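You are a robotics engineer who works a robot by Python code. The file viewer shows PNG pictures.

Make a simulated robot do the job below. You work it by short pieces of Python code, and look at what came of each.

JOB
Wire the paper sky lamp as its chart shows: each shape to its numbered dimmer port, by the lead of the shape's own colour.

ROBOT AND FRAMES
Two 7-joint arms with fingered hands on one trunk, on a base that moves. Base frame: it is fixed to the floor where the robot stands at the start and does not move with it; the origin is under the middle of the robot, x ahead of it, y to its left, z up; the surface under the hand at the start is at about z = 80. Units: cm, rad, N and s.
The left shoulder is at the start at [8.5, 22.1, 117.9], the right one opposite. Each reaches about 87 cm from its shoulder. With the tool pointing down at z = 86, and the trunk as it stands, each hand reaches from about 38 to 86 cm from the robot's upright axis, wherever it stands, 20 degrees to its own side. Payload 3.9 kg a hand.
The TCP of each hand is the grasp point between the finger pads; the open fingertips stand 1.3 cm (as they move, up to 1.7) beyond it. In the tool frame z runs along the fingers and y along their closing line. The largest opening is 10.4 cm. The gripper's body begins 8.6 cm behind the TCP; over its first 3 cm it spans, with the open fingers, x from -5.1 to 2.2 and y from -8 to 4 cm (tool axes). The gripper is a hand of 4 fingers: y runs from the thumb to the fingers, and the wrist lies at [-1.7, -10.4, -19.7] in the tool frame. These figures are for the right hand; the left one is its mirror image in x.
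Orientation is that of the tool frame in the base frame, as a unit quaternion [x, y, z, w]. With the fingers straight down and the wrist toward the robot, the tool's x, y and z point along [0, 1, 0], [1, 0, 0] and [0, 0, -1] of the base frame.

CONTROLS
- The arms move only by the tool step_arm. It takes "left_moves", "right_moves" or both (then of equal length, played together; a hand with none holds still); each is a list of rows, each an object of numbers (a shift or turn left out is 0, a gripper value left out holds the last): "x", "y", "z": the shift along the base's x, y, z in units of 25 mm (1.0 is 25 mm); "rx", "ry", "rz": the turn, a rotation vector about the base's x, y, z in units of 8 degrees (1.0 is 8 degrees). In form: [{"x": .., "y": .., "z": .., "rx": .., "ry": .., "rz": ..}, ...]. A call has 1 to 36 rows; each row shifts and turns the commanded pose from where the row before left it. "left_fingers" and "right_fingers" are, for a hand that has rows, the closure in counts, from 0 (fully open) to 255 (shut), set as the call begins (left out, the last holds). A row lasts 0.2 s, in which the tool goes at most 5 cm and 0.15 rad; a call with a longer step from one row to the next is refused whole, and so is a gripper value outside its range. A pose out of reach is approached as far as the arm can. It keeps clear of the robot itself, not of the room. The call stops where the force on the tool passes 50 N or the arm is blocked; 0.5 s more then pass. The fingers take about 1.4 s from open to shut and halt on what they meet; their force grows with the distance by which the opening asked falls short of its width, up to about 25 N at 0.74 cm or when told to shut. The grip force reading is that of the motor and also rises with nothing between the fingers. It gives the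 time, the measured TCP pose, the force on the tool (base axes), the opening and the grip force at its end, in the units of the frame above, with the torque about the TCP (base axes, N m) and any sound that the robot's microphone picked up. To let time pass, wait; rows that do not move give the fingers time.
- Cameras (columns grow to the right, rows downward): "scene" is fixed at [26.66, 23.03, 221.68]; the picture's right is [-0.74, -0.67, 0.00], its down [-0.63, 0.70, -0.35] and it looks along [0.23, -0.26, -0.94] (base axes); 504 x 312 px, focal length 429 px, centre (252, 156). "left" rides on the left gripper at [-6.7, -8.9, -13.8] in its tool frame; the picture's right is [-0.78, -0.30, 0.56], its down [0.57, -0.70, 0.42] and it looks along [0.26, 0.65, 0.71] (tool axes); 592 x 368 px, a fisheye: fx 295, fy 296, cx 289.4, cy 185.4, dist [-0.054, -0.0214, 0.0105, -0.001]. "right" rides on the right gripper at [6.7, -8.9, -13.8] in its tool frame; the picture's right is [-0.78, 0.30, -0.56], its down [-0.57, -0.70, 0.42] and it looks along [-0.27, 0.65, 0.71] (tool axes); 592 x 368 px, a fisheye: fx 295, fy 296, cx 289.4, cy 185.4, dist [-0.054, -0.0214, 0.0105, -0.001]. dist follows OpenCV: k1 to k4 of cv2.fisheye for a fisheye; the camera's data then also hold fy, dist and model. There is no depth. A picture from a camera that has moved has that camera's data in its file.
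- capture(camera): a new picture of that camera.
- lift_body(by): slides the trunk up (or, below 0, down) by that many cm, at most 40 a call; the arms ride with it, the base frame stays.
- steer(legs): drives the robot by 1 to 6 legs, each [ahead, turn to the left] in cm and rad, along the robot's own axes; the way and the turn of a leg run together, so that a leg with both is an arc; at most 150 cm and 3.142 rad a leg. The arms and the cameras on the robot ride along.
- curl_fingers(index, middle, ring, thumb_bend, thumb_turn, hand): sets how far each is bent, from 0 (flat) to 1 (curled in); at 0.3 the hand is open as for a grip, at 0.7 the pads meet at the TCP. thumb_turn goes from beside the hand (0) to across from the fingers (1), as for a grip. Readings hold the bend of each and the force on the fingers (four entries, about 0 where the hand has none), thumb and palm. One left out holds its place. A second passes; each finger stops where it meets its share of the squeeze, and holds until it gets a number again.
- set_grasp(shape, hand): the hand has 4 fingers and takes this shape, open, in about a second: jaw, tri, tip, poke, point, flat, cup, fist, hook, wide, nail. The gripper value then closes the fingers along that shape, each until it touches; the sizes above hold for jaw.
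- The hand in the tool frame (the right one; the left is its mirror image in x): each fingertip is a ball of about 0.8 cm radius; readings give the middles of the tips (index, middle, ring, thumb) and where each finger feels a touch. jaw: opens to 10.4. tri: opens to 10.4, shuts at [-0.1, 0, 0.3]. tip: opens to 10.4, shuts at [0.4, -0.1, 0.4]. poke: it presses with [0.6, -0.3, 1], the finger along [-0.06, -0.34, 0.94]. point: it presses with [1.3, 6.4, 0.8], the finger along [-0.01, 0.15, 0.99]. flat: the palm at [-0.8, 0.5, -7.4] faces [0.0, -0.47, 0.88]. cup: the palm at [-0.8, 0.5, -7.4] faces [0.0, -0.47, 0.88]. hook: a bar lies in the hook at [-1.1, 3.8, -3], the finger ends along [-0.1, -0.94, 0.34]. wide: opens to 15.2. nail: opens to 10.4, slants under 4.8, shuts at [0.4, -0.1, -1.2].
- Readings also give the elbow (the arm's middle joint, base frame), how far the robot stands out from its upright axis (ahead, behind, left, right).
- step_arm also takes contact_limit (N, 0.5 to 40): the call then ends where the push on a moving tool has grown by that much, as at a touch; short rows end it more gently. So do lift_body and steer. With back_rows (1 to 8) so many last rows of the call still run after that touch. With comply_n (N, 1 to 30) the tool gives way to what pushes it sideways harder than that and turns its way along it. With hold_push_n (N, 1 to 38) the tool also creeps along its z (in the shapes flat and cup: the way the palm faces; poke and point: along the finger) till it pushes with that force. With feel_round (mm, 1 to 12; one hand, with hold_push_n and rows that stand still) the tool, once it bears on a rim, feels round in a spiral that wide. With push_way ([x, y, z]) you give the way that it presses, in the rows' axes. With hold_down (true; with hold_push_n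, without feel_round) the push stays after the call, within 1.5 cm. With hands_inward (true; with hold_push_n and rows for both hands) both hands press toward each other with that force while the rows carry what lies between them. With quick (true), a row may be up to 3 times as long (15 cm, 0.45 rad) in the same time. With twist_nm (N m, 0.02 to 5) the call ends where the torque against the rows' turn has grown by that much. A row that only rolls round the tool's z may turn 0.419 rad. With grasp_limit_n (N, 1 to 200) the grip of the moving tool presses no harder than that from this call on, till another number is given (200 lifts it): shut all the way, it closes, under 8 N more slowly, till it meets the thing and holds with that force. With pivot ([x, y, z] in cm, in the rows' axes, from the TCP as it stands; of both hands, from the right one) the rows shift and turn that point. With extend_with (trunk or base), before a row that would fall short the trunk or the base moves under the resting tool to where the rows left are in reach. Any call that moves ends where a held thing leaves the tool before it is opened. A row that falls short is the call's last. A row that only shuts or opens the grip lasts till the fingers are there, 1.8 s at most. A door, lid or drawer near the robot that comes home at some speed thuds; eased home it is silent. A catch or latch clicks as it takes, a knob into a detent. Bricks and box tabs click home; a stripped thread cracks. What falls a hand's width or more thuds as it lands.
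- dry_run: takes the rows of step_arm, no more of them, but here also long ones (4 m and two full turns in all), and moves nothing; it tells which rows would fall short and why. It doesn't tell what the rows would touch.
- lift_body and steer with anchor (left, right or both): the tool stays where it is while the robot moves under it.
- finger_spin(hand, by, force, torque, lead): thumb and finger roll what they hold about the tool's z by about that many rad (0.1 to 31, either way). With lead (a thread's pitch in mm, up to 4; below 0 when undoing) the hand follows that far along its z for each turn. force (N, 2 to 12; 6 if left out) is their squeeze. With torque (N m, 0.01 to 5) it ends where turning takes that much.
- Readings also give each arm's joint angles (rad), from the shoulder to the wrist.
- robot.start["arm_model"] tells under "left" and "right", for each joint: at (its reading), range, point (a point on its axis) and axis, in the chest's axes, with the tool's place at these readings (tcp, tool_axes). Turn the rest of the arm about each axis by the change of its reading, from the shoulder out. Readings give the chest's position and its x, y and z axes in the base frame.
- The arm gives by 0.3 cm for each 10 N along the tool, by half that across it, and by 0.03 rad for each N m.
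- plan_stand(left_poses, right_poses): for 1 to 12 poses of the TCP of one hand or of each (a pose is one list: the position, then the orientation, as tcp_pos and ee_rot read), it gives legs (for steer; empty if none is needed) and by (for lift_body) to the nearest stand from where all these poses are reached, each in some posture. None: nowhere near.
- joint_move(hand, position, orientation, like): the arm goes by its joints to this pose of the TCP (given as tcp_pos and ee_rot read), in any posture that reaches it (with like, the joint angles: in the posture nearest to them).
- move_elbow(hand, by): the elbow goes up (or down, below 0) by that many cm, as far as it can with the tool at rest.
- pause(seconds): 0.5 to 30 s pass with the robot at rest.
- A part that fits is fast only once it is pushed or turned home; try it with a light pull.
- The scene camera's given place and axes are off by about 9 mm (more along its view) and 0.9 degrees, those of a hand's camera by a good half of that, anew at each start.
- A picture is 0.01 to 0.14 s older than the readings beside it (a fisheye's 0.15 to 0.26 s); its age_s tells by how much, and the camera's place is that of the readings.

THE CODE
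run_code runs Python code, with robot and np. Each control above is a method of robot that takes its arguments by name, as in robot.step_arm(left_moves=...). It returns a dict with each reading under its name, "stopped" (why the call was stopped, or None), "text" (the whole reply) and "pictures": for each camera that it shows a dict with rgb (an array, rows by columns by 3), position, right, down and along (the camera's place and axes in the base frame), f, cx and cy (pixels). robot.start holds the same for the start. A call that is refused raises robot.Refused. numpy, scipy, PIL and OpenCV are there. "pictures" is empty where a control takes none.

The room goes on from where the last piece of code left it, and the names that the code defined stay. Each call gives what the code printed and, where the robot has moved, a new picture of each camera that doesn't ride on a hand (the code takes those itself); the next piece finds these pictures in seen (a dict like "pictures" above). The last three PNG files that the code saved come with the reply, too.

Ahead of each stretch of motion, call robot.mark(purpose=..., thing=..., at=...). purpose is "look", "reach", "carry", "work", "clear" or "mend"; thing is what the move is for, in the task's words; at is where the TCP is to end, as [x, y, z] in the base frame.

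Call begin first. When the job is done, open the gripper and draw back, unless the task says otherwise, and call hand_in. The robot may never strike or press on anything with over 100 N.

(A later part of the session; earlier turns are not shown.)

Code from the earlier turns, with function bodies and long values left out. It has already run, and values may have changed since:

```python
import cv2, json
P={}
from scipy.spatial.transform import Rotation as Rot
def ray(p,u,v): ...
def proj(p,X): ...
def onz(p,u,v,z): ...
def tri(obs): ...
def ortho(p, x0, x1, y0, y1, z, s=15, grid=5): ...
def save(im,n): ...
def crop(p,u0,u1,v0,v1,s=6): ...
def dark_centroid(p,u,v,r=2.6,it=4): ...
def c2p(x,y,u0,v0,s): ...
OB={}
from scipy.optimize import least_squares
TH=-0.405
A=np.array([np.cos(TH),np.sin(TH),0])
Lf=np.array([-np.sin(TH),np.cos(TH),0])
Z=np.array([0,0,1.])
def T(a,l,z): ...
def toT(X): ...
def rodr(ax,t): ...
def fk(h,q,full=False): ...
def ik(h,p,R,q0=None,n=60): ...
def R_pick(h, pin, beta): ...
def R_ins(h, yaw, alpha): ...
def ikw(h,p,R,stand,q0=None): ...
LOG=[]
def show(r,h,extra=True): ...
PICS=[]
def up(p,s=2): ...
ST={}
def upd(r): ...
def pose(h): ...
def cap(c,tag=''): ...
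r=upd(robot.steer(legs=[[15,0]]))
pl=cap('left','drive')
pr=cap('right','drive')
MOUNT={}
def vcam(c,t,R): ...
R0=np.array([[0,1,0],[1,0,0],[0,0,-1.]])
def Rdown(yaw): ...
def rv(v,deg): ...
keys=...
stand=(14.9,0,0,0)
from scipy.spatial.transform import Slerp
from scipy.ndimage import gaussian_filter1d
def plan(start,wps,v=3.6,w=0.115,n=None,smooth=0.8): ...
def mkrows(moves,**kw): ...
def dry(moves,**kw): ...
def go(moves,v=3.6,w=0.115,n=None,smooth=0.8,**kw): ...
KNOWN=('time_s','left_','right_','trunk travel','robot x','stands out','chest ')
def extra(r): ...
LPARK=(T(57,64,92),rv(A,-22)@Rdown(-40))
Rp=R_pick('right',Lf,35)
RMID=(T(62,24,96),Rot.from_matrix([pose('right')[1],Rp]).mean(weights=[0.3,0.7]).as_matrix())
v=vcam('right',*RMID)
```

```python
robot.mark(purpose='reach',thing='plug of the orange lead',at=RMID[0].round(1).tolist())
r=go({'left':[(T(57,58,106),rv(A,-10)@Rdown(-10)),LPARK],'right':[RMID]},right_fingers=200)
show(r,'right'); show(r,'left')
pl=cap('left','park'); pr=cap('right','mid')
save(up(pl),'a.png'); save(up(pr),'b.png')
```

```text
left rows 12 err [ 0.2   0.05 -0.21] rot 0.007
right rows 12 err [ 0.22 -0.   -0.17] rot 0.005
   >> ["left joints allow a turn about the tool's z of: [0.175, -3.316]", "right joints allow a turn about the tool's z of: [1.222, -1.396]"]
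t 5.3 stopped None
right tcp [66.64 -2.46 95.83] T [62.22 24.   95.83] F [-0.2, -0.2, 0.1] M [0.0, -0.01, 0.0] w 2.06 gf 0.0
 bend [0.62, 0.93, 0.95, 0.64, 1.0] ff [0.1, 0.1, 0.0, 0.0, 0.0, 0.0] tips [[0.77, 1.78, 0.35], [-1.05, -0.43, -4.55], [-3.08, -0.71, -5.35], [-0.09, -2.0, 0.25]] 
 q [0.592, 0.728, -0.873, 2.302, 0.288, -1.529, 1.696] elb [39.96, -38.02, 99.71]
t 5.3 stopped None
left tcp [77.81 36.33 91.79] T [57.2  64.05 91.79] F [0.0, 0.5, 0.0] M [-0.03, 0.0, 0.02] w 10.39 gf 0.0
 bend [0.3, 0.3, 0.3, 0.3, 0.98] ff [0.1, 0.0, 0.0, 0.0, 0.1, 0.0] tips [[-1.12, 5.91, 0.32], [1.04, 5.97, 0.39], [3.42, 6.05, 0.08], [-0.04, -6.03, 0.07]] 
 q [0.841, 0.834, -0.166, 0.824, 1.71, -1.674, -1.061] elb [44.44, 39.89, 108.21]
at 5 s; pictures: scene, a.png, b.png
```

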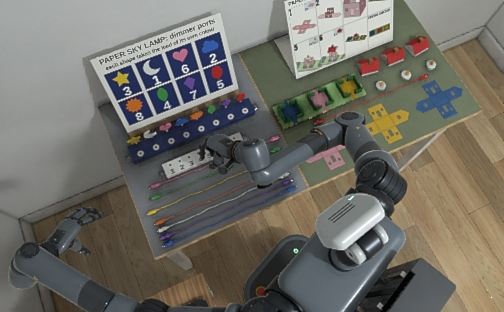

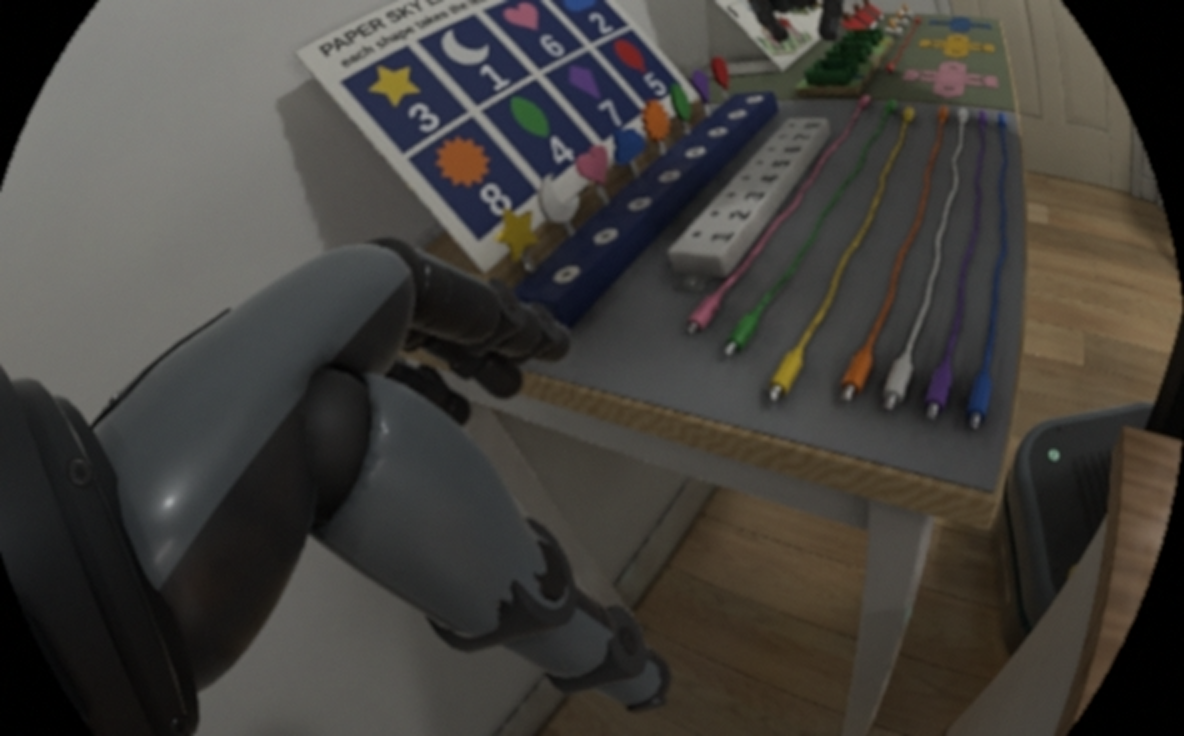

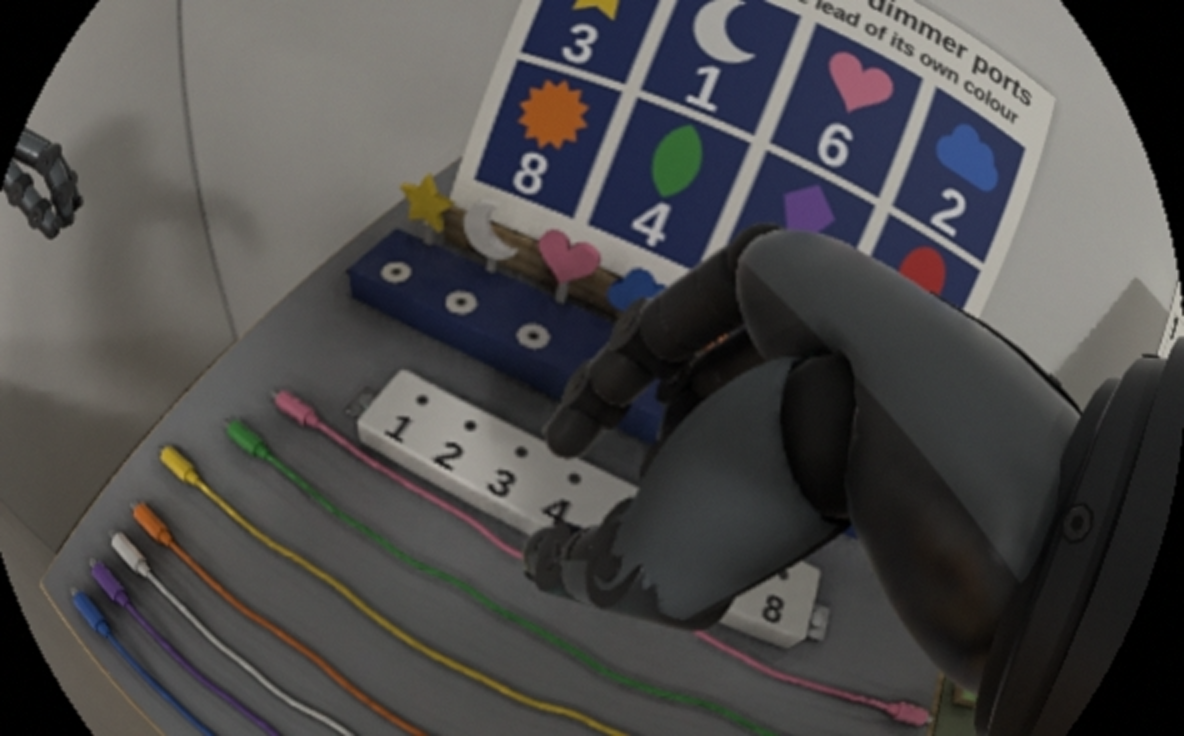

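```python
print([(i,p['cam'],p['tag']) for i,p in enumerate(PICS)])
# BA: observations list of (pic, key, u, v); key ('L',i) lamp socket, ('D',i) dimmer port
OBS=[]
for c in ('left','right','scene'):
    for i in range(16): OBS.append((P[c],('L',i) if i<8 else ('D',i-8),*OB[c][i]))
CAL={'left':np.zeros(6),'right':np.zeros(6),'scene':np.zeros(6),'L':np.array([78.8,23.6,83,0,5.6]),'D':np.array([71.2,23.7,82.3,0,3.4])}
def fix(p,cal=None,ext=None):
    d=(cal or CAL)[p['cam']].copy()
    if ext is not None: d=d+ext
    Rc=np.c_[p['right'],p['down'],p['along']]; U,_,Vt=np.linalg.svd(Rc); Rc=U@Vt
    v=dict(p); v['position']=p['position']+Rc@d[:3]; Rn=Rc@Rot.from_rotvec(d[3:]).as_matrix(); v['right'],v['down'],v['along']=Rn.T
    return v
def sock(k,i,cal=None):
    a,l,z,yaw,pit=(cal or CAL)[k]; s=(3.5-i)*pit
    return T(a-np.sin(yaw)*s,l+np.cos(yaw)*s,z)
PTS={}
def ba(verbose=True,sp=0.05,sr=0.0012):
    pics=[]; 
    for o in OBS:
        if not any(o[0] is q for q in pics): pics.append(o[0])
    idx=[next(i for i,q in enumerate(pics) if q is o[0]) for o in OBS]
    pk=sorted({o[1] for o in OBS if o[1][0] not in ('L','D')})
    for k in pk:
        if k not in PTS: PTS[k]=tri([(fix(o[0]),o[2],o[3]) for o in OBS if o[1]==k])[0]
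    x0=np.r_[CAL['left'],CAL['right'],CAL['scene'],CAL['L'],CAL['D'],np.zeros(6*len(pics)),np.array([PTS[k] for k in pk]).ravel()]
    def un(x): return {'left':x[:6],'right':x[6:12],'scene':x[12:18],'L':x[18:23],'D':x[23:28]},x[28:28+6*len(pics)].reshape(-1,6),dict(zip(pk,x[28+6*len(pics):].reshape(-1,3)))
    idx=np.array(idx); uv=np.array([o[2:4] for o in OBS]); wt=np.array([o[4] if len(o)>4 else 0.25 for o in OBS])
    def f(x):
        cal,ex,pt=un(x); X=np.array([sock(*o[1],cal) if o[1][0] in ('L','D') else pt[o[1]] for o in OBS]); res=np.zeros((len(OBS),2))
        for i,p in enumerate(pics): res[idx==i]=proj(fix(p,cal,ex[i]),X[idx==i])-uv[idx==i]
        pri=[cal['left']/([.35]*3+[.006]*3),cal['right']/([.35]*3+[.006]*3),cal['scene']/([.7]*3+[.012]*3),(ex/([sp]*3+[sr]*3)).ravel()]
        return np.r_[(res/wt[:,None]).ravel(),np.concatenate(pri)]
    s=least_squares(f,x0,loss='soft_l1',f_scale=2,x_scale='jac'); cal,ex,pt=un(s.x); CAL.update(cal); PTS.update(pt)
    sd=np.sqrt(np.diag(np.linalg.inv(s.jac.T@s.jac)))
    res=f(s.x)[:2*len(OBS)].reshape(-1,2)*wt[:,None]
    for i,p in enumerate(pics): p['ext']=ex[i]
    if verbose:
        for k,sl in zip(['left','right','scene','L','D'],[sd[:6],sd[6:12],sd[12:18],sd[18:23],sd[23:28]]): print(k,CAL[k].round(4),'+-',sl.round(3))
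        for i,p in enumerate(pics): print('  ',p['cam'],p['tag'],(idx==i).sum(),'rms %.2f'%np.sqrt((res[idx==i]**2).mean()),ex[i].round(3))
    return res
def fx(p): return fix(p,ext=p.get('ext'))
ba()
def addsock(p,keys,r=2.0,maxd=4):
    out=[]
    for k in keys:
        u0,v0=proj(fx(p),sock(*k))
        if not(3<u0<p['rgb'].shape[1]-4 and 3<v0<p['rgb'].shape[0]-4): continue
        rr=r if r else max(1.6,0.42*295/np.linalg.norm(sock(*k)-p['position'])*1.1)
        u,v=dark_centroid(p,u0,v0,r=rr,it=6)
        print(k,round(u-u0,1),round(v-v0,1),end='; ')
        if np.hypot(u-u0,v-v0)<maxd: out.append((p,k,u,v))
    print(); return out
def marks(p,obs,s=2,box=None):
    im=up(p,s).copy()
    for o in obs: cv2.circle(im,(int(round((o[2]+.5)*s-.5)),int(round((o[3]+.5)*s-.5))),1,(255,0,0),-1)
    return im
ALLK=[('L',i) for i in range(8)]+[('D',i) for i in range(8)]
pdl=[p for p in PICS if p['cam']=='left' and p['tag']=='drive'][0]; pdr=[p for p in PICS if p['cam']=='right' and p['tag']=='drive'][0]
o1=addsock(pdl,ALLK); o2=addsock(pdr,ALLK); o3=addsock(pr,[('L',0),('L',1),('L',2),('D',0),('D',1),('D',2),('D',3)],r=2.8); o4=addsock(pl,[('L',0),('L',1),('L',2),('L',3),('D',0),('D',1),('D',2),('D',3)])
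save(marks(pdl,o1),'a.png'); save(marks(pr,o3),'b.png'); save(marks(pl,o4),'c.png')
```

```text
[(0, 'left', 'start'), (1, 'right', 'start'), (2, 'scene', 'start'), (3, 'right', 'tip'), (4, 'left', 'drive'), (5, 'right', 'drive'), (6, 'left', 'park'), (7, 'right', 'mid')]
left [-0.094   0.1798 -0.1446 -0.0046  0.0031  0.    ] +- [0.28  0.3   0.277 0.005 0.004 0.004]
right [ 0.115  -0.069   0.2     0.0019  0.0053  0.0011] +- [0.296 0.29  0.282 0.005 0.005 0.004]
scene [ 0.1535  0.0009  0.1453 -0.0004  0.0072  0.0028] +- [0.644 0.64  0.669 0.005 0.005 0.005]
L [ 7.89708e+01  2.37641e+01  8.27973e+01 -6.20000e-03  5.66090e+00] +- [0.45  0.321 0.536 0.005 0.044]
D [ 7.10790e+01  2.38023e+01  8.19771e+01 -6.40000e-03  3.43540e+00] +- [0.408 0.306 0.519 0.005 0.027]
   left start 16 rms 0.03 [-0.002  0.004 -0.003 -0.     0.     0.   ]
   right start 16 rms 0.06 [ 0.002 -0.001  0.004  0.     0.     0.   ]
   scene start 16 rms 0.03 [ 0.001  0.     0.001 -0.     0.     0.   ]
('L', 0) 1.0 0.2; ('L', 1) 1.4 0.2; ('L', 2) 1.9 0.1; ('L', 3) 2.1 0.2; ('L', 4) 2.4 0.1; ('L', 5) 2.5 0.2; ('L', 6) 2.4 0.1; ('L', 7) 2.5 0.3; ('D', 0) 1.8 1.0; ('D', 1) 2.1 1.0; ('D', 2) 2.3 0.9; ('D', 3) 2.5 0.9; ('D', 4) 2.5 0.8; ('D', 5) 2.6 0.8; ('D', 6) 2.7 0.9; ('D', 7) 2.6 0.8; 
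('L', 0) -1.9 -0.2; ('L', 1) -1.9 0.2; ('L', 2) -1.8 0.8; ('L', 3) -1.7 1.3; ('L', 4) -1.4 2.0; ('L', 5) -1.1 2.6; ('L', 6) -0.7 3.2; ('L', 7) -0.3 3.5; ('D', 0) -2.4 1.0; ('D', 1) -2.3 1.3; ('D', 2) -2.3 1.6; ('D', 3) -2.1 2.1; ('D', 4) -2.0 2.4; ('D', 5) -1.7 2.8; ('D', 6) -1.5 3.2; ('D', 7) -1.3 3.4; 
('L', 0) 1.0 -1.4; ('L', 1) 1.2 -1.1; ('L', 2) 1.6 -0.8; ('D', 0) 1.0 -0.7; ('D', 1) 1.3 -0.5; ('D', 2) 1.6 -0.2; ('D', 3) 1.9 -0.1; 
('L', 0) 0.4 -0.2; ('L', 1) 0.1 -0.3; ('L', 2) -1.4 -4.4; ('L', 3) -1.6 -3.9; ('D', 0) -0.3 -0.1; ('D', 1) -0.4 -0.2; ('D', 2) -0.5 0.0; ('D', 3) -0.5 0.0;
at 5 s; pictures: a.png, b.png, c.png
```

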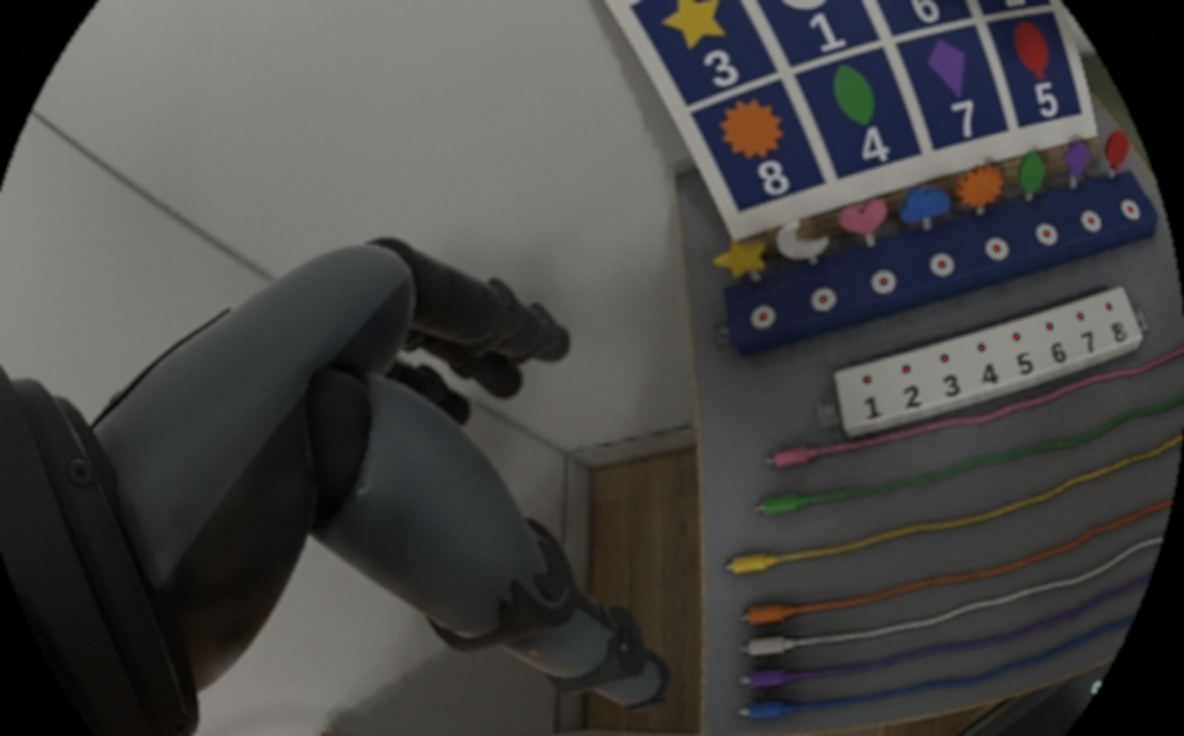

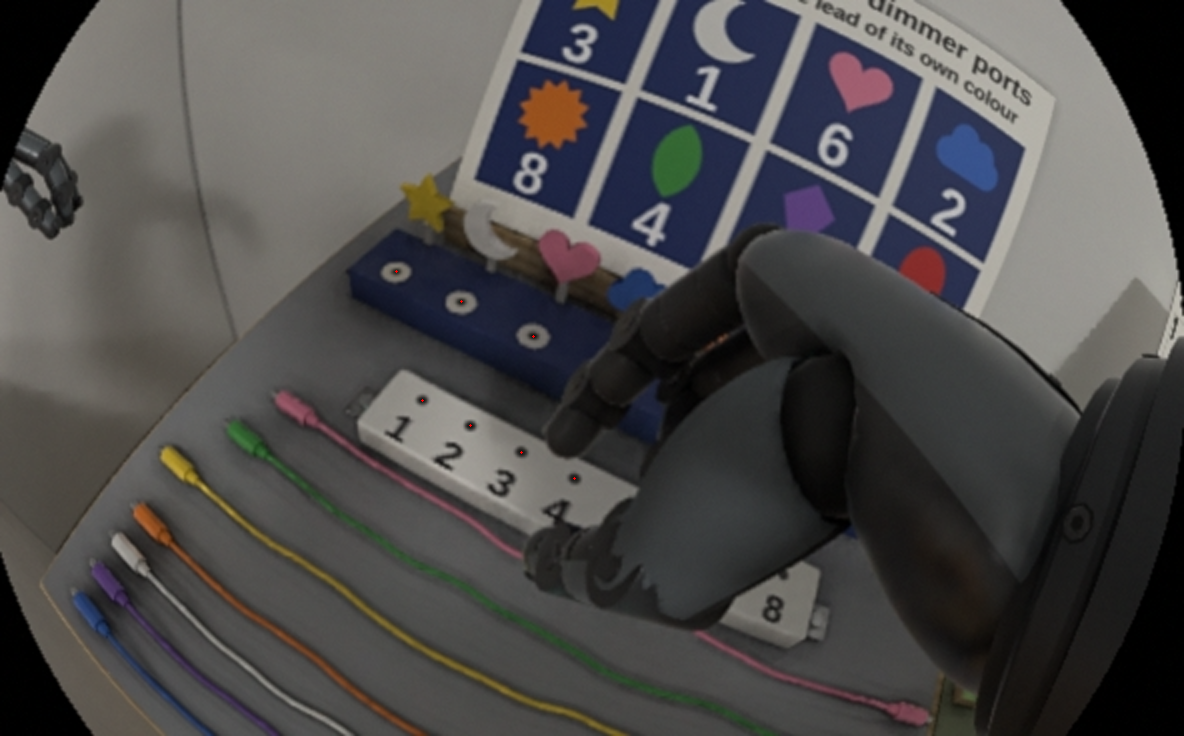

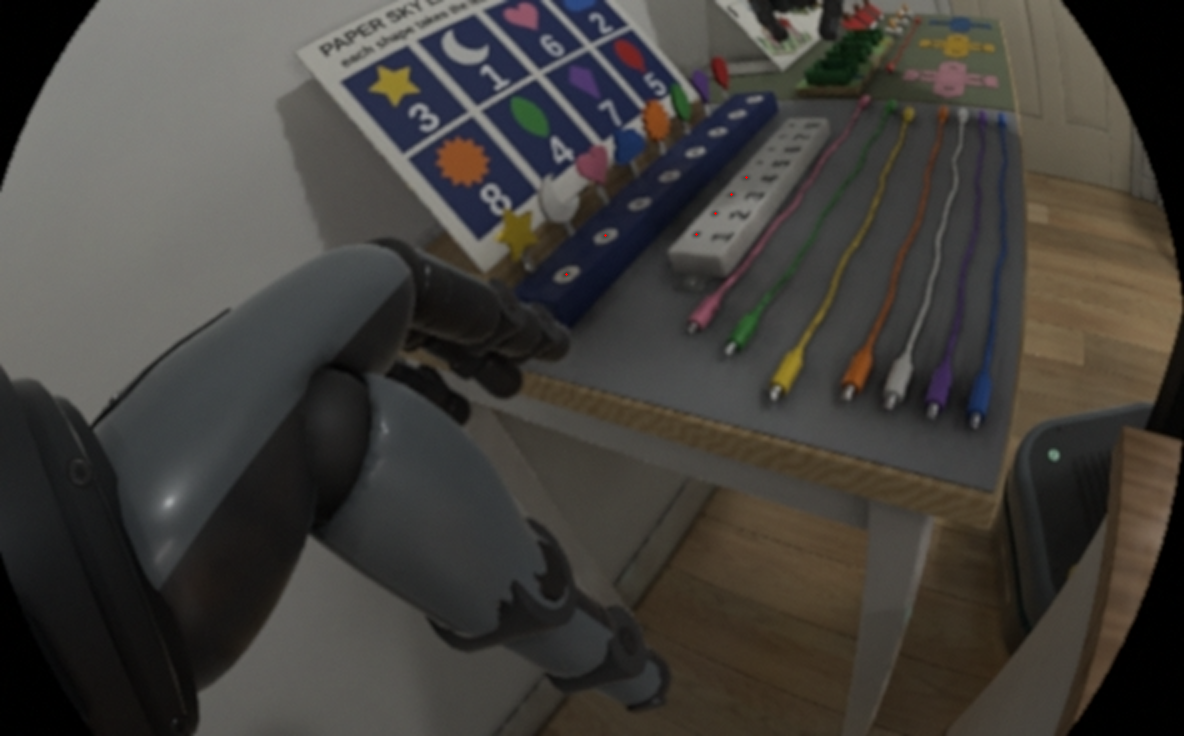

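```python
pl2=cap('left','park2'); pr2=cap('right','mid2')
print(pl['position'],pl2['position'],pr['position'],pr2['position'],pr['age_s'],pr2['age_s'])
o3=addsock(pr2,[('L',0),('L',1),('L',2),('D',0),('D',1),('D',2),('D',3)],r=2.8); o4=addsock(pl2,[('L',0),('L',1),('D',0),('D',1),('D',2),('D',3),('D',4)])
o3+=addsock(pr2,[('D',7)],r=2.5)
OBS+=o3[:-1]+o4
ba()
save(ortho(fx(pr2),55,85,0,32,80.5,30),'a.png')
save(ortho(fx(pl2),55,85,0,32,80.5,30),'b.png')
```

```text
[ 69.74  45.9  104.34] [ 69.74  45.9  104.34] [ 57.78   0.56 111.14] [ 57.78   0.56 111.14] 0.246 0.246
('L', 0) 1.0 -1.4; ('L', 1) 1.3 -1.2; ('L', 2) 1.6 -0.8; ('D', 0) 1.0 -0.7; ('D', 1) 1.3 -0.4; ('D', 2) 1.6 -0.2; ('D', 3) 1.9 -0.2; 
('L', 0) 0.5 -0.3; ('L', 1) 0.2 -0.2; ('D', 0) -0.3 -0.1; ('D', 1) -0.4 -0.1; ('D', 2) -0.5 -0.0; ('D', 3) -0.5 0.0; ('D', 4) -0.4 0.0; 
('D', 7) 0.6 -1.6; 
left [ 0.0537 -0.0551 -0.2097 -0.005   0.0041  0.0027] +- [0.212 0.227 0.19  0.003 0.003 0.003]
right [0.2368 0.0981 0.4787 0.0013 0.0024 0.0021] +- [0.171 0.231 0.176 0.003 0.003 0.003]
scene [ 1.210e-01 -9.700e-02  7.105e-01 -7.000e-04  8.700e-03  4.400e-03] +- [0.639 0.64  0.477 0.004 0.004 0.004]
L [ 7.88207e+01  2.34936e+01  8.29424e+01 -8.10000e-03  5.63040e+00] +- [0.115 0.143 0.276 0.003 0.022]
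D [ 7.10000e+01  2.35424e+01  8.20971e+01 -7.80000e-03  3.41980e+00] +- [0.114 0.146 0.277 0.003 0.014]
   left start 16 rms 0.03 [ 0.011  0.018  0.008 -0.001  0.     0.   ]
   right start 16 rms 0.07 [ 0.014  0.001 -0.029  0.     0.     0.001]
   scene start 16 rms 0.03 [ 0.001 -0.     0.003 -0.     0.     0.   ]
   right mid2 7 rms 0.11 [-0.009  0.001  0.039 -0.     0.    -0.   ]
   left park2 7 rms 0.07 [-0.01  -0.019 -0.012  0.001 -0.     0.   ]
at 5 s; pictures: a.png, b.png
```

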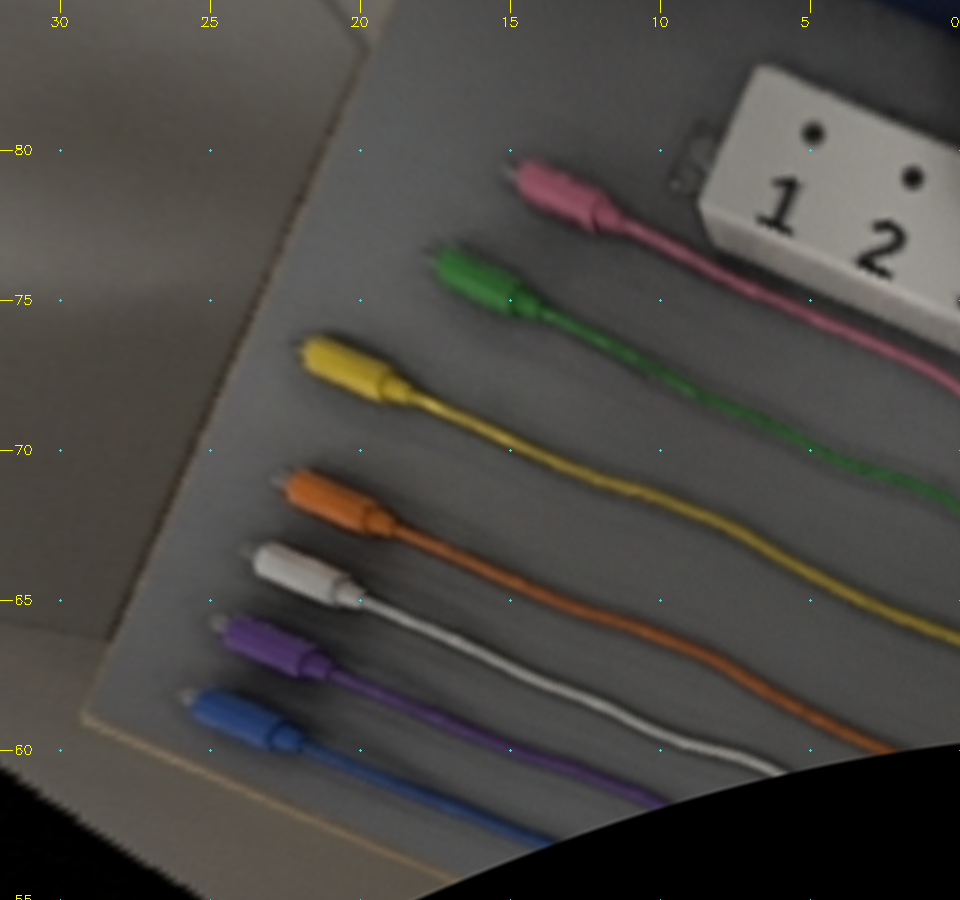

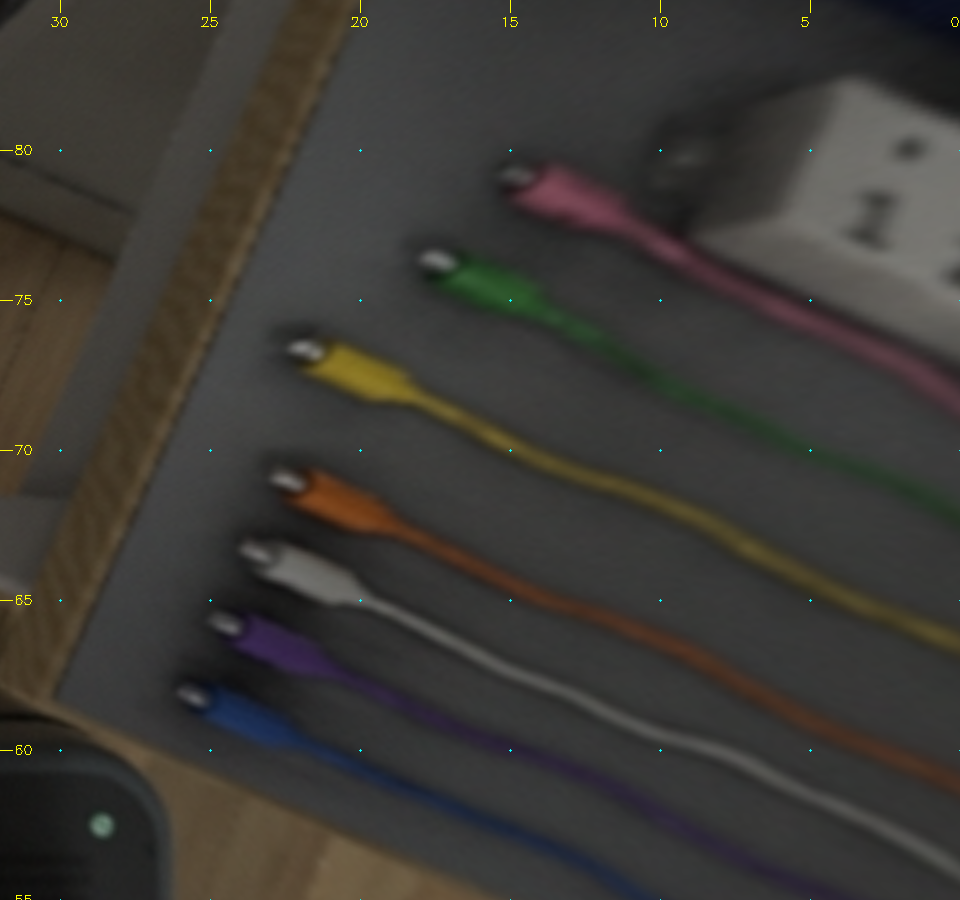

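```python
def orthoT(p,a0,a1,l0,l1,z,s=30,grid=2):
    H=int((a1-a0)*s); W=int((l1-l0)*s)
    aa=a1-(np.arange(H)+.5)/s; ll=l1-(np.arange(W)+.5)/s
    X=aa[:,None,None]*A+ll[None,:,None]*Lf+z*Z
    uv=proj(fx(p),X).astype(np.float32)
    im=cv2.remap(p['rgb'],uv[...,0],uv[...,1],cv2.INTER_CUBIC)
    if grid:
        for x in np.arange(np.ceil(a0/grid)*grid,a1,grid):
            r=int((a1-x)*s); cv2.putText(im,f'{x:g}',(2,r+4),0,0.45,(255,255,0),1)
            for y in np.arange(np.ceil(l0/grid)*grid,l1,grid): cv2.circle(im,(int((l1-y)*s),r),1,(0,255,255),-1)
        for y in np.arange(np.ceil(l0/grid)*grid,l1,grid): cv2.putText(im,f'{y:g}',(int((l1-y)*s)-10,14),0,0.45,(255,255,0),1)
    return im
def unit(v): v=np.asarray(v,float); return v/np.linalg.norm(v)
GR={}
def setG(h,idx,th):
    idx=np.array(idx); th=np.array(th); e=unit(idx-th); z=unit(Z-e*e[2]); GR[h]=((idx+th)/2,np.c_[np.cross(e,z),e,z])
setG('right',[0.74,1.3,0.38],[-0.05,-1.48,0.28]); setG('left',[-0.74,1.3,0.38],[0.05,-1.48,0.28])
def tcp_from(h,c,Rg):
    R=Rg@GR[h][1].T; return c-R@GR[h][0],R
BETA=37
PO=np.array([68.25,21.0,80.8]); print(toT(PO))
pin=unit([0.42,0.907,0])
hover=tcp_from('right',PO+5*Z,R_pick('right',pin,BETA))
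robot.mark(purpose='reach',thing='plug of the orange lead',at=tcp_from('right',PO,R_pick('right',pin,BETA))[0].round(1).tolist())
r=go({'right':[hover]})
show(r,'right')
pl=cap('left','hov'); pr=cap('right','hov')
def balls(im,p,h,s,o=(0,0),col=(0,255,255)):
    t,R=pose(h); q=fx(p)
    for tip in np.array(ST[h+'_fingertips']):
        X=t+R@tip; d=unit(X-q['position']); e1=unit(np.cross(d,Z)); e2=np.cross(d,e1)
        an=np.linspace(0,2*np.pi,24); uv=proj(q,X+0.8*(np.cos(an)[:,None]*e1+np.sin(an)[:,None]*e2))
        cv2.polylines(im,[np.round((uv-o+.5)*s-.5).astype(np.int32)],True,col,1)
    return im
def gam(im,g=0.65): return (255*(im/255.)**g).astype(np.uint8)
save(balls(gam(crop(pl,330,530,20,220,5)),pl,'right',5,(330,20)),'a.png'); save(balls(gam(crop(pr,190,400,150,368,5)),pr,'right',5,(190,150)),'b.png'); save(up(pr),'c.png')
```

```text
[54.45434464 46.19293074 80.8       ]
right rows 9 err [-0.12  0.02  0.07] rot 0.003
   >> ["right joints allow a turn about the tool's z of: [0.349, -6.283]"]
t 7.5 stopped None
right tcp [67.93 20.63 85.92] T [54.31 45.73 85.92] F [0.7, 0.0, 0.7] M [0.01, 0.01, -0.02] w 2.06 gf 0.0
 bend [0.62, 0.93, 0.95, 0.64, 1.0] ff [0.0, 0.1, 0.1, 0.0, 0.0, 0.0] tips [[0.77, 1.78, 0.35], [-1.05, -0.43, -4.55], [-3.08, -0.71, -5.35], [-0.09, -2.0, 0.25]] 
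 q [0.737, -0.014, -1.189, 1.482, -0.077, -1.504, 2.342] elb [41.97, -16.66, 96.22]
at 8 s; pictures: scene, a.png, b.png, c.png
```

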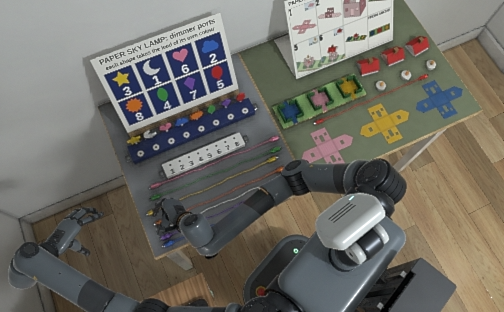

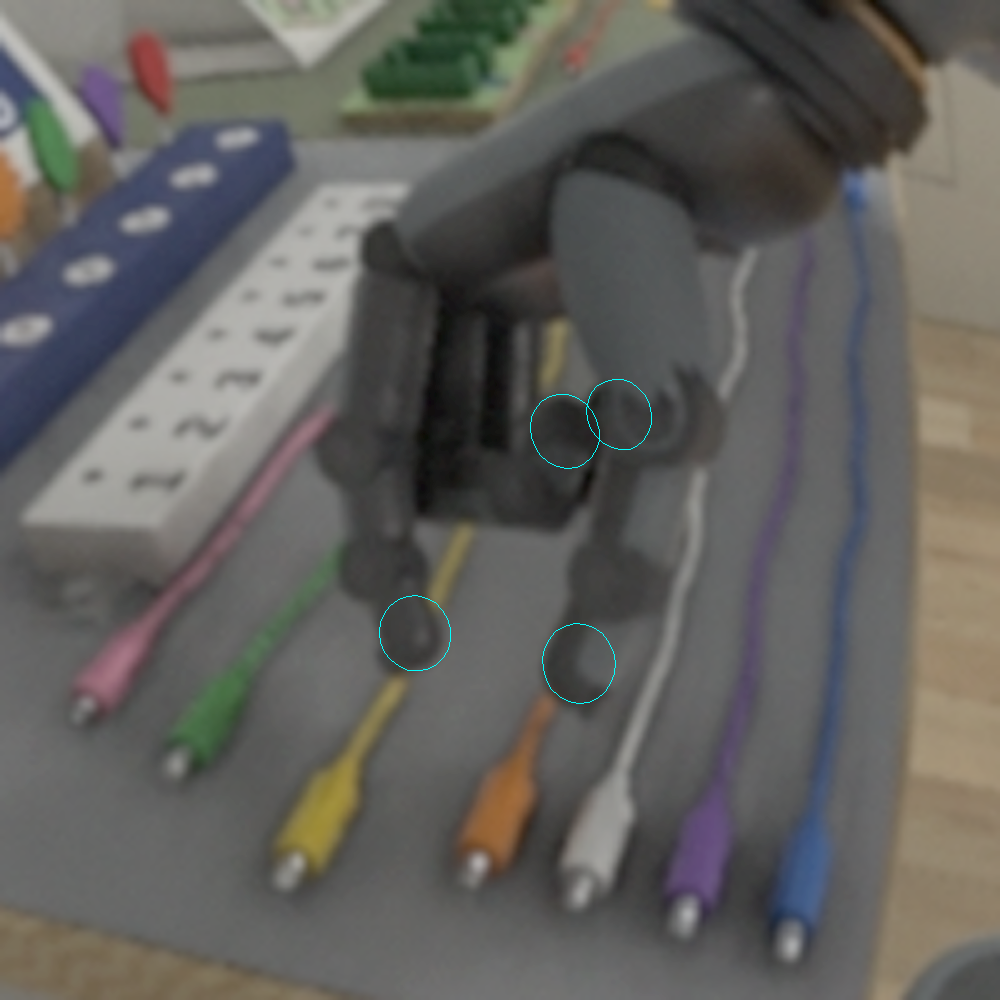

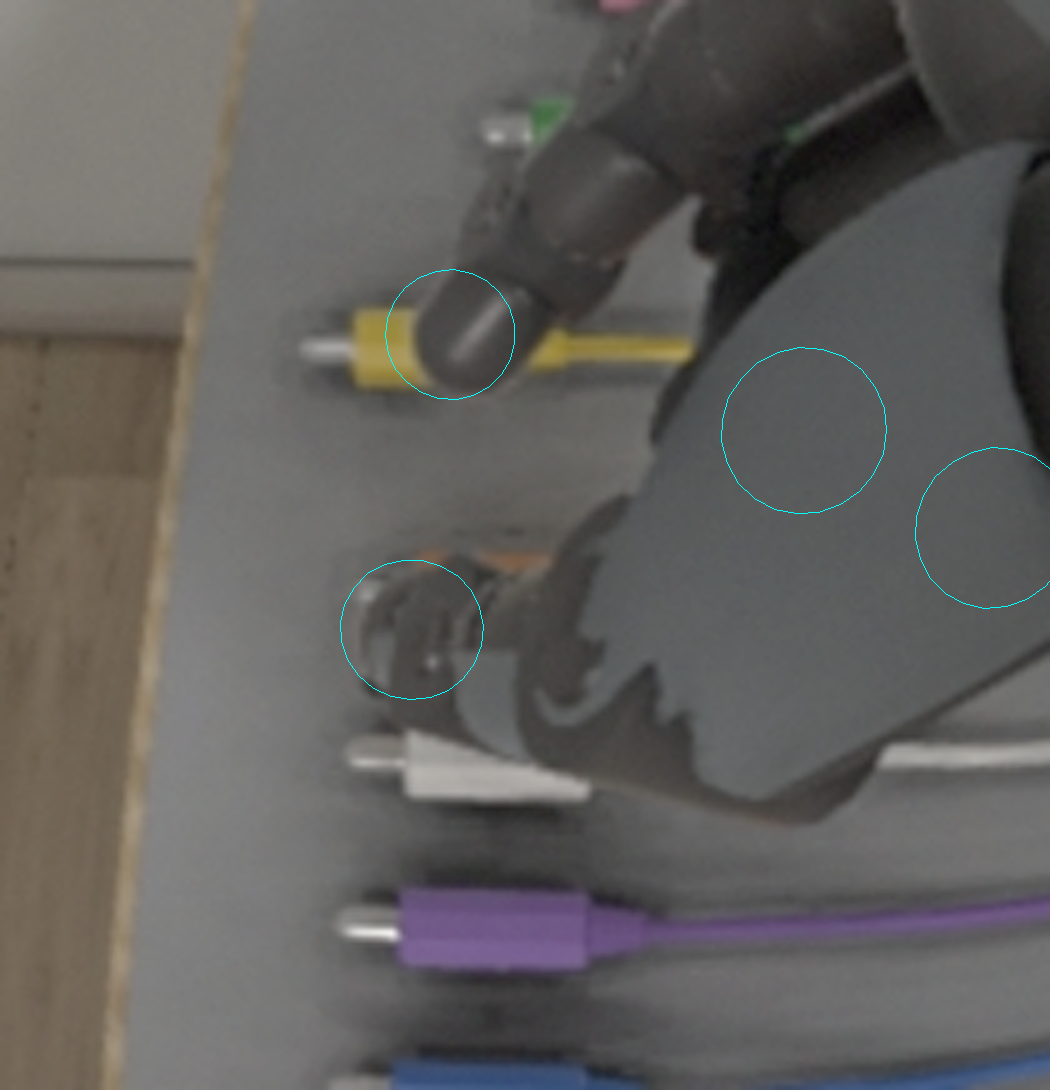

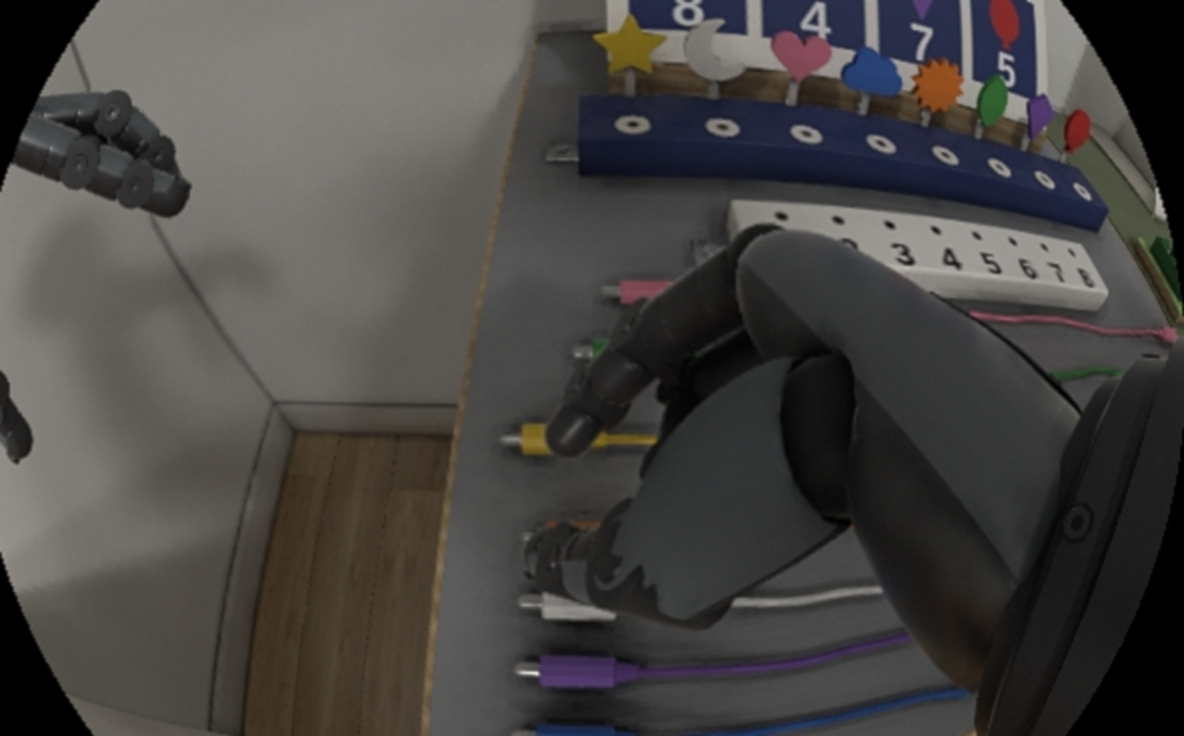

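```python
o=addsock(pr,[('L',i) for i in range(7)],r=1.7)+addsock(pr,[('D',i) for i in range(8)],r=2.4)
OBS+=o
ba()
save(gam(orthoT(pr,43,70,38,52,80.55,40,1)),'a.png'); save(gam(orthoT(pl2,43,70,38,52,80.55,40,1)),'b.png'); save(gam(orthoT(pr2,43,70,38,52,80.55,40,1)),'c.png')
```

```text
('L', 0) 3.4 -1.6; ('L', 1) 3.0 -1.3; ('L', 2) 2.7 -0.9; ('L', 3) 2.1 -0.7; ('L', 4) 1.6 -0.5; ('L', 5) 1.2 -0.4; ('L', 6) 1.0 -0.2; 
('D', 0) 3.4 -1.5; ('D', 1) 3.0 -1.4; ('D', 2) 2.6 -1.1; ('D', 3) 2.1 -1.0; ('D', 4) 1.9 -0.8; ('D', 5) 1.6 -0.6; ('D', 6) 1.3 -0.6; ('D', 7) 1.1 -0.4; 
left [ 0.2258 -0.1984 -0.0786 -0.0045  0.0043  0.0034] +- [0.199 0.211 0.178 0.003 0.003 0.002]
right [0.0846 0.1763 0.5386 0.0007 0.0061 0.0011] +- [0.146 0.213 0.149 0.003 0.002 0.002]
scene [ 1.3260e-01 -9.5800e-02  1.3722e+00 -5.0000e-04  9.0000e-03  5.1000e-03] +- [0.637 0.638 0.467 0.004 0.004 0.003]
L [ 7.87392e+01  2.33483e+01  8.30073e+01 -8.90000e-03  5.59950e+00] +- [0.105 0.135 0.253 0.003 0.021]
D [ 7.09382e+01  2.34024e+01  8.21822e+01 -8.60000e-03  3.40050e+00] +- [0.108 0.139 0.252 0.003 0.013]
   left start 16 rms 0.03 [ 0.024  0.038  0.    -0.001  0.001  0.   ]
   right start 16 rms 0.07 [-0.009 -0.021 -0.035  0.001 -0.001  0.001]
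   scene start 16 rms 0.04 [ 0.001 -0.     0.005 -0.     0.     0.   ]
   right mid2 7 rms 0.08 [ 0.08  -0.01   0.029  0.     0.002 -0.   ]
   left park2 7 rms 0.07 [-0.02  -0.043 -0.002  0.001 -0.001 -0.   ]
   right hov 15 rms 0.06 [-0.061  0.037  0.014 -0.001 -0.001 -0.001]
at 8 s; pictures: a.png, b.png, c.png
```

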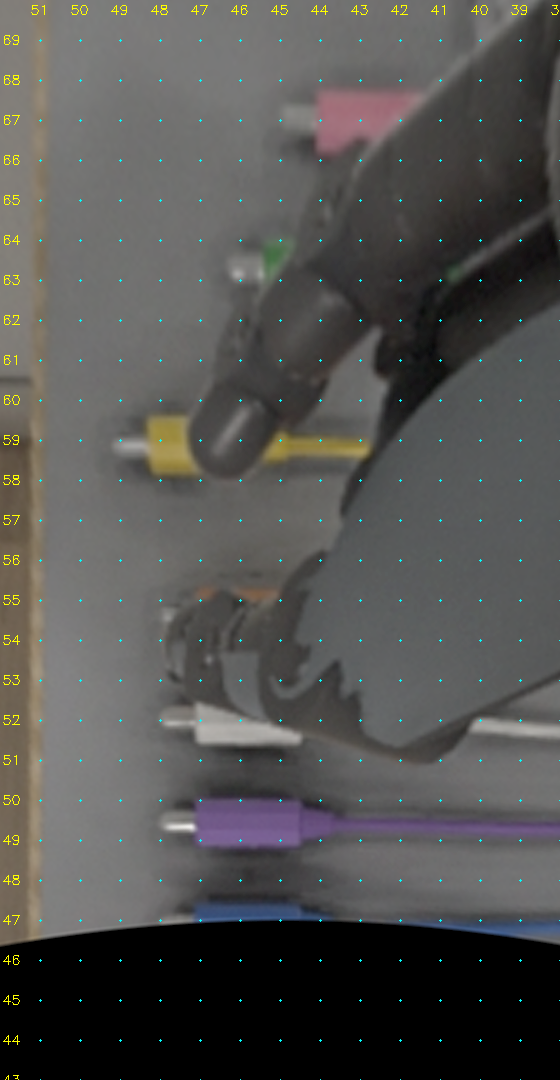

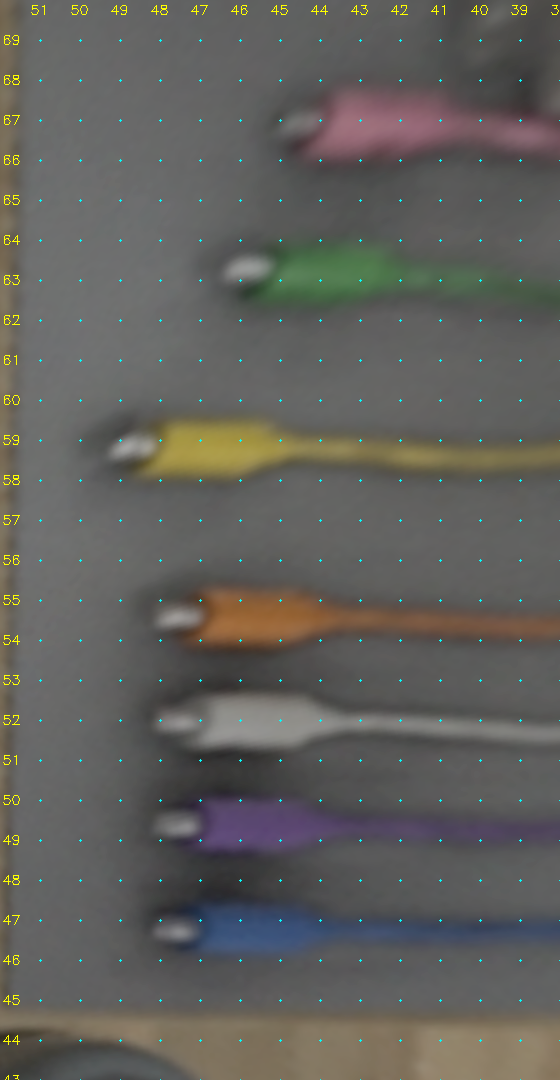

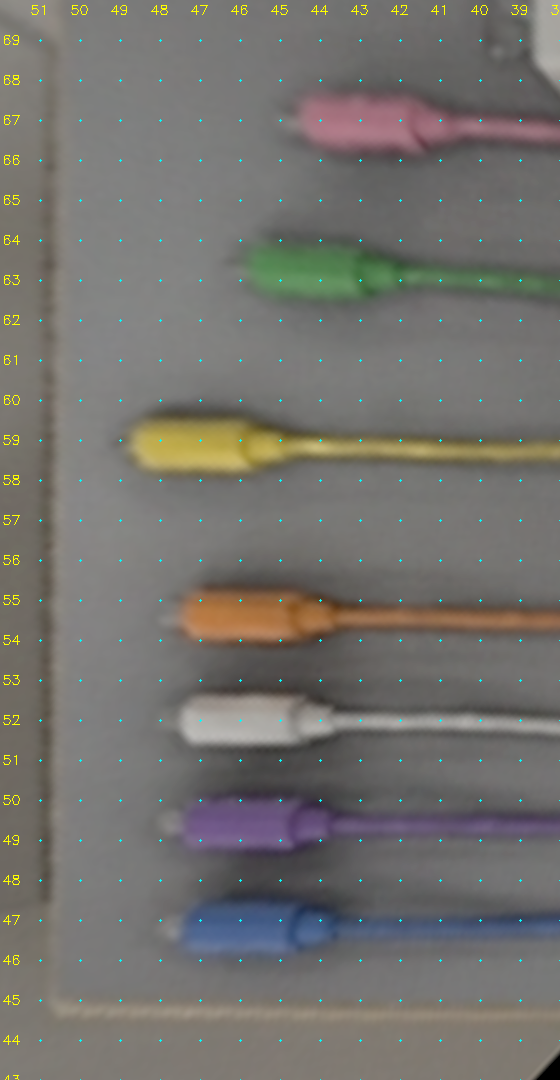

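```python
def gpose(h):
    t,R=pose(h); return t+R@GR[h][0],R@GR[h][1]
def tipsT(h):
    t,R=pose(h); return toT(t+np.array(ST[h+'_fingertips'])@R.T)
pin=unit(Lf+0.02*A); Rg=R_pick('right',pin,BETA)
c=T(54.92,45.8,82.0)
r=go({'right':[tcp_from('right',c,Rg)]},v=1.5,right_fingers=212)
print(tipsT('right').round(2)); show(r,'right')
r=go({'right':[tcp_from('right',T(54.92,45.8,80.55),Rg)]},v=0.2,n=8,contact_limit=2.5)
print(tipsT('right').round(2)); show(r,'right')
pl=cap('left','down'); pr=cap('right','down')
save(balls(gam(crop(pl,380,500,110,220,8)),pl,'right',8,(380,110)),'a.png'); save(balls(gam(crop(pr,220,380,170,340,6)),pr,'right',6,(220,170)),'b.png')
```

```text
right rows 5 err [ 0.13 -0.01 -0.14] rot 0.006
   >> ["right joints allow a turn about the tool's z of: [0.524, -6.283]"]
[[56.75 45.76 81.8 ]
 [54.19 41.8  84.99]
 [53.19 39.96 84.5 ]
 [53.4  45.92 81.89]]
t 9.0 stopped None
right tcp [68.42 19.96 81.91] T [55.02 45.3  81.91] F [-0.6, 0.6, -0.5] M [-0.02, 0.02, 0.03] w 1.76 gf 0.0
 bend [0.63, 0.93, 0.95, 0.63, 1.0] ff [0.1, 0.0, 0.1, 0.1, 0.0, 0.0] tips [[0.78, 1.55, 0.44], [-1.11, -0.3, -4.6], [-3.08, -0.71, -5.35], [-0.01, -1.71, 0.3]] 
 q [0.714, 0.007, -1.23, 1.419, -0.084, -1.415, 2.374] elb [41.84, -17.58, 95.87]
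right rows 8 err [ 0.26 -0.08  0.45] rot 0.002
STOPPED stopped in row 8 (right hand): the force on the tool changed by as much as was asked; the commanded pose now lies on the row's line, as far along as the tool got
   >> ["right joints allow a turn about the tool's z of: [0.349, -1.571]", "stopped in row 8 (right hand): the force on the tool changed by as much as was asked; the commanded pose now lies on the row's line, as far along as the tool got"]
[[56.88 45.7  80.94]
 [54.34 41.71 84.11]
 [53.35 39.88 83.61]
 [53.52 45.78 81.11]]
t 11.0 stopped stopped in row 8 (right hand): the force on the tool changed by as much as was asked; the commanded pose now lies on the row's line, as far along as the tool got
right tcp [68.52 19.85 81.05] T [55.16 45.24 81.05] F [-0.8, 0.5, 0.6] M [0.0, -0.02, 0.02] w 1.8 gf 0.1
 bend [0.64, 0.93, 0.95, 0.63, 1.0] ff [1.0, 0.0, 0.0, 0.0, 0.0, 0.1] tips [[0.78, 1.55, 0.44], [-1.11, -0.3, -4.6], [-3.08, -0.71, -5.35], [-0.02, -1.71, 0.2]] 
 q [0.703, 0.005, -1.237, 1.398, -0.096, -1.388, 2.388] elb [41.53, -17.64, 95.21]
at 11 s; pictures: scene, a.png, b.png
```

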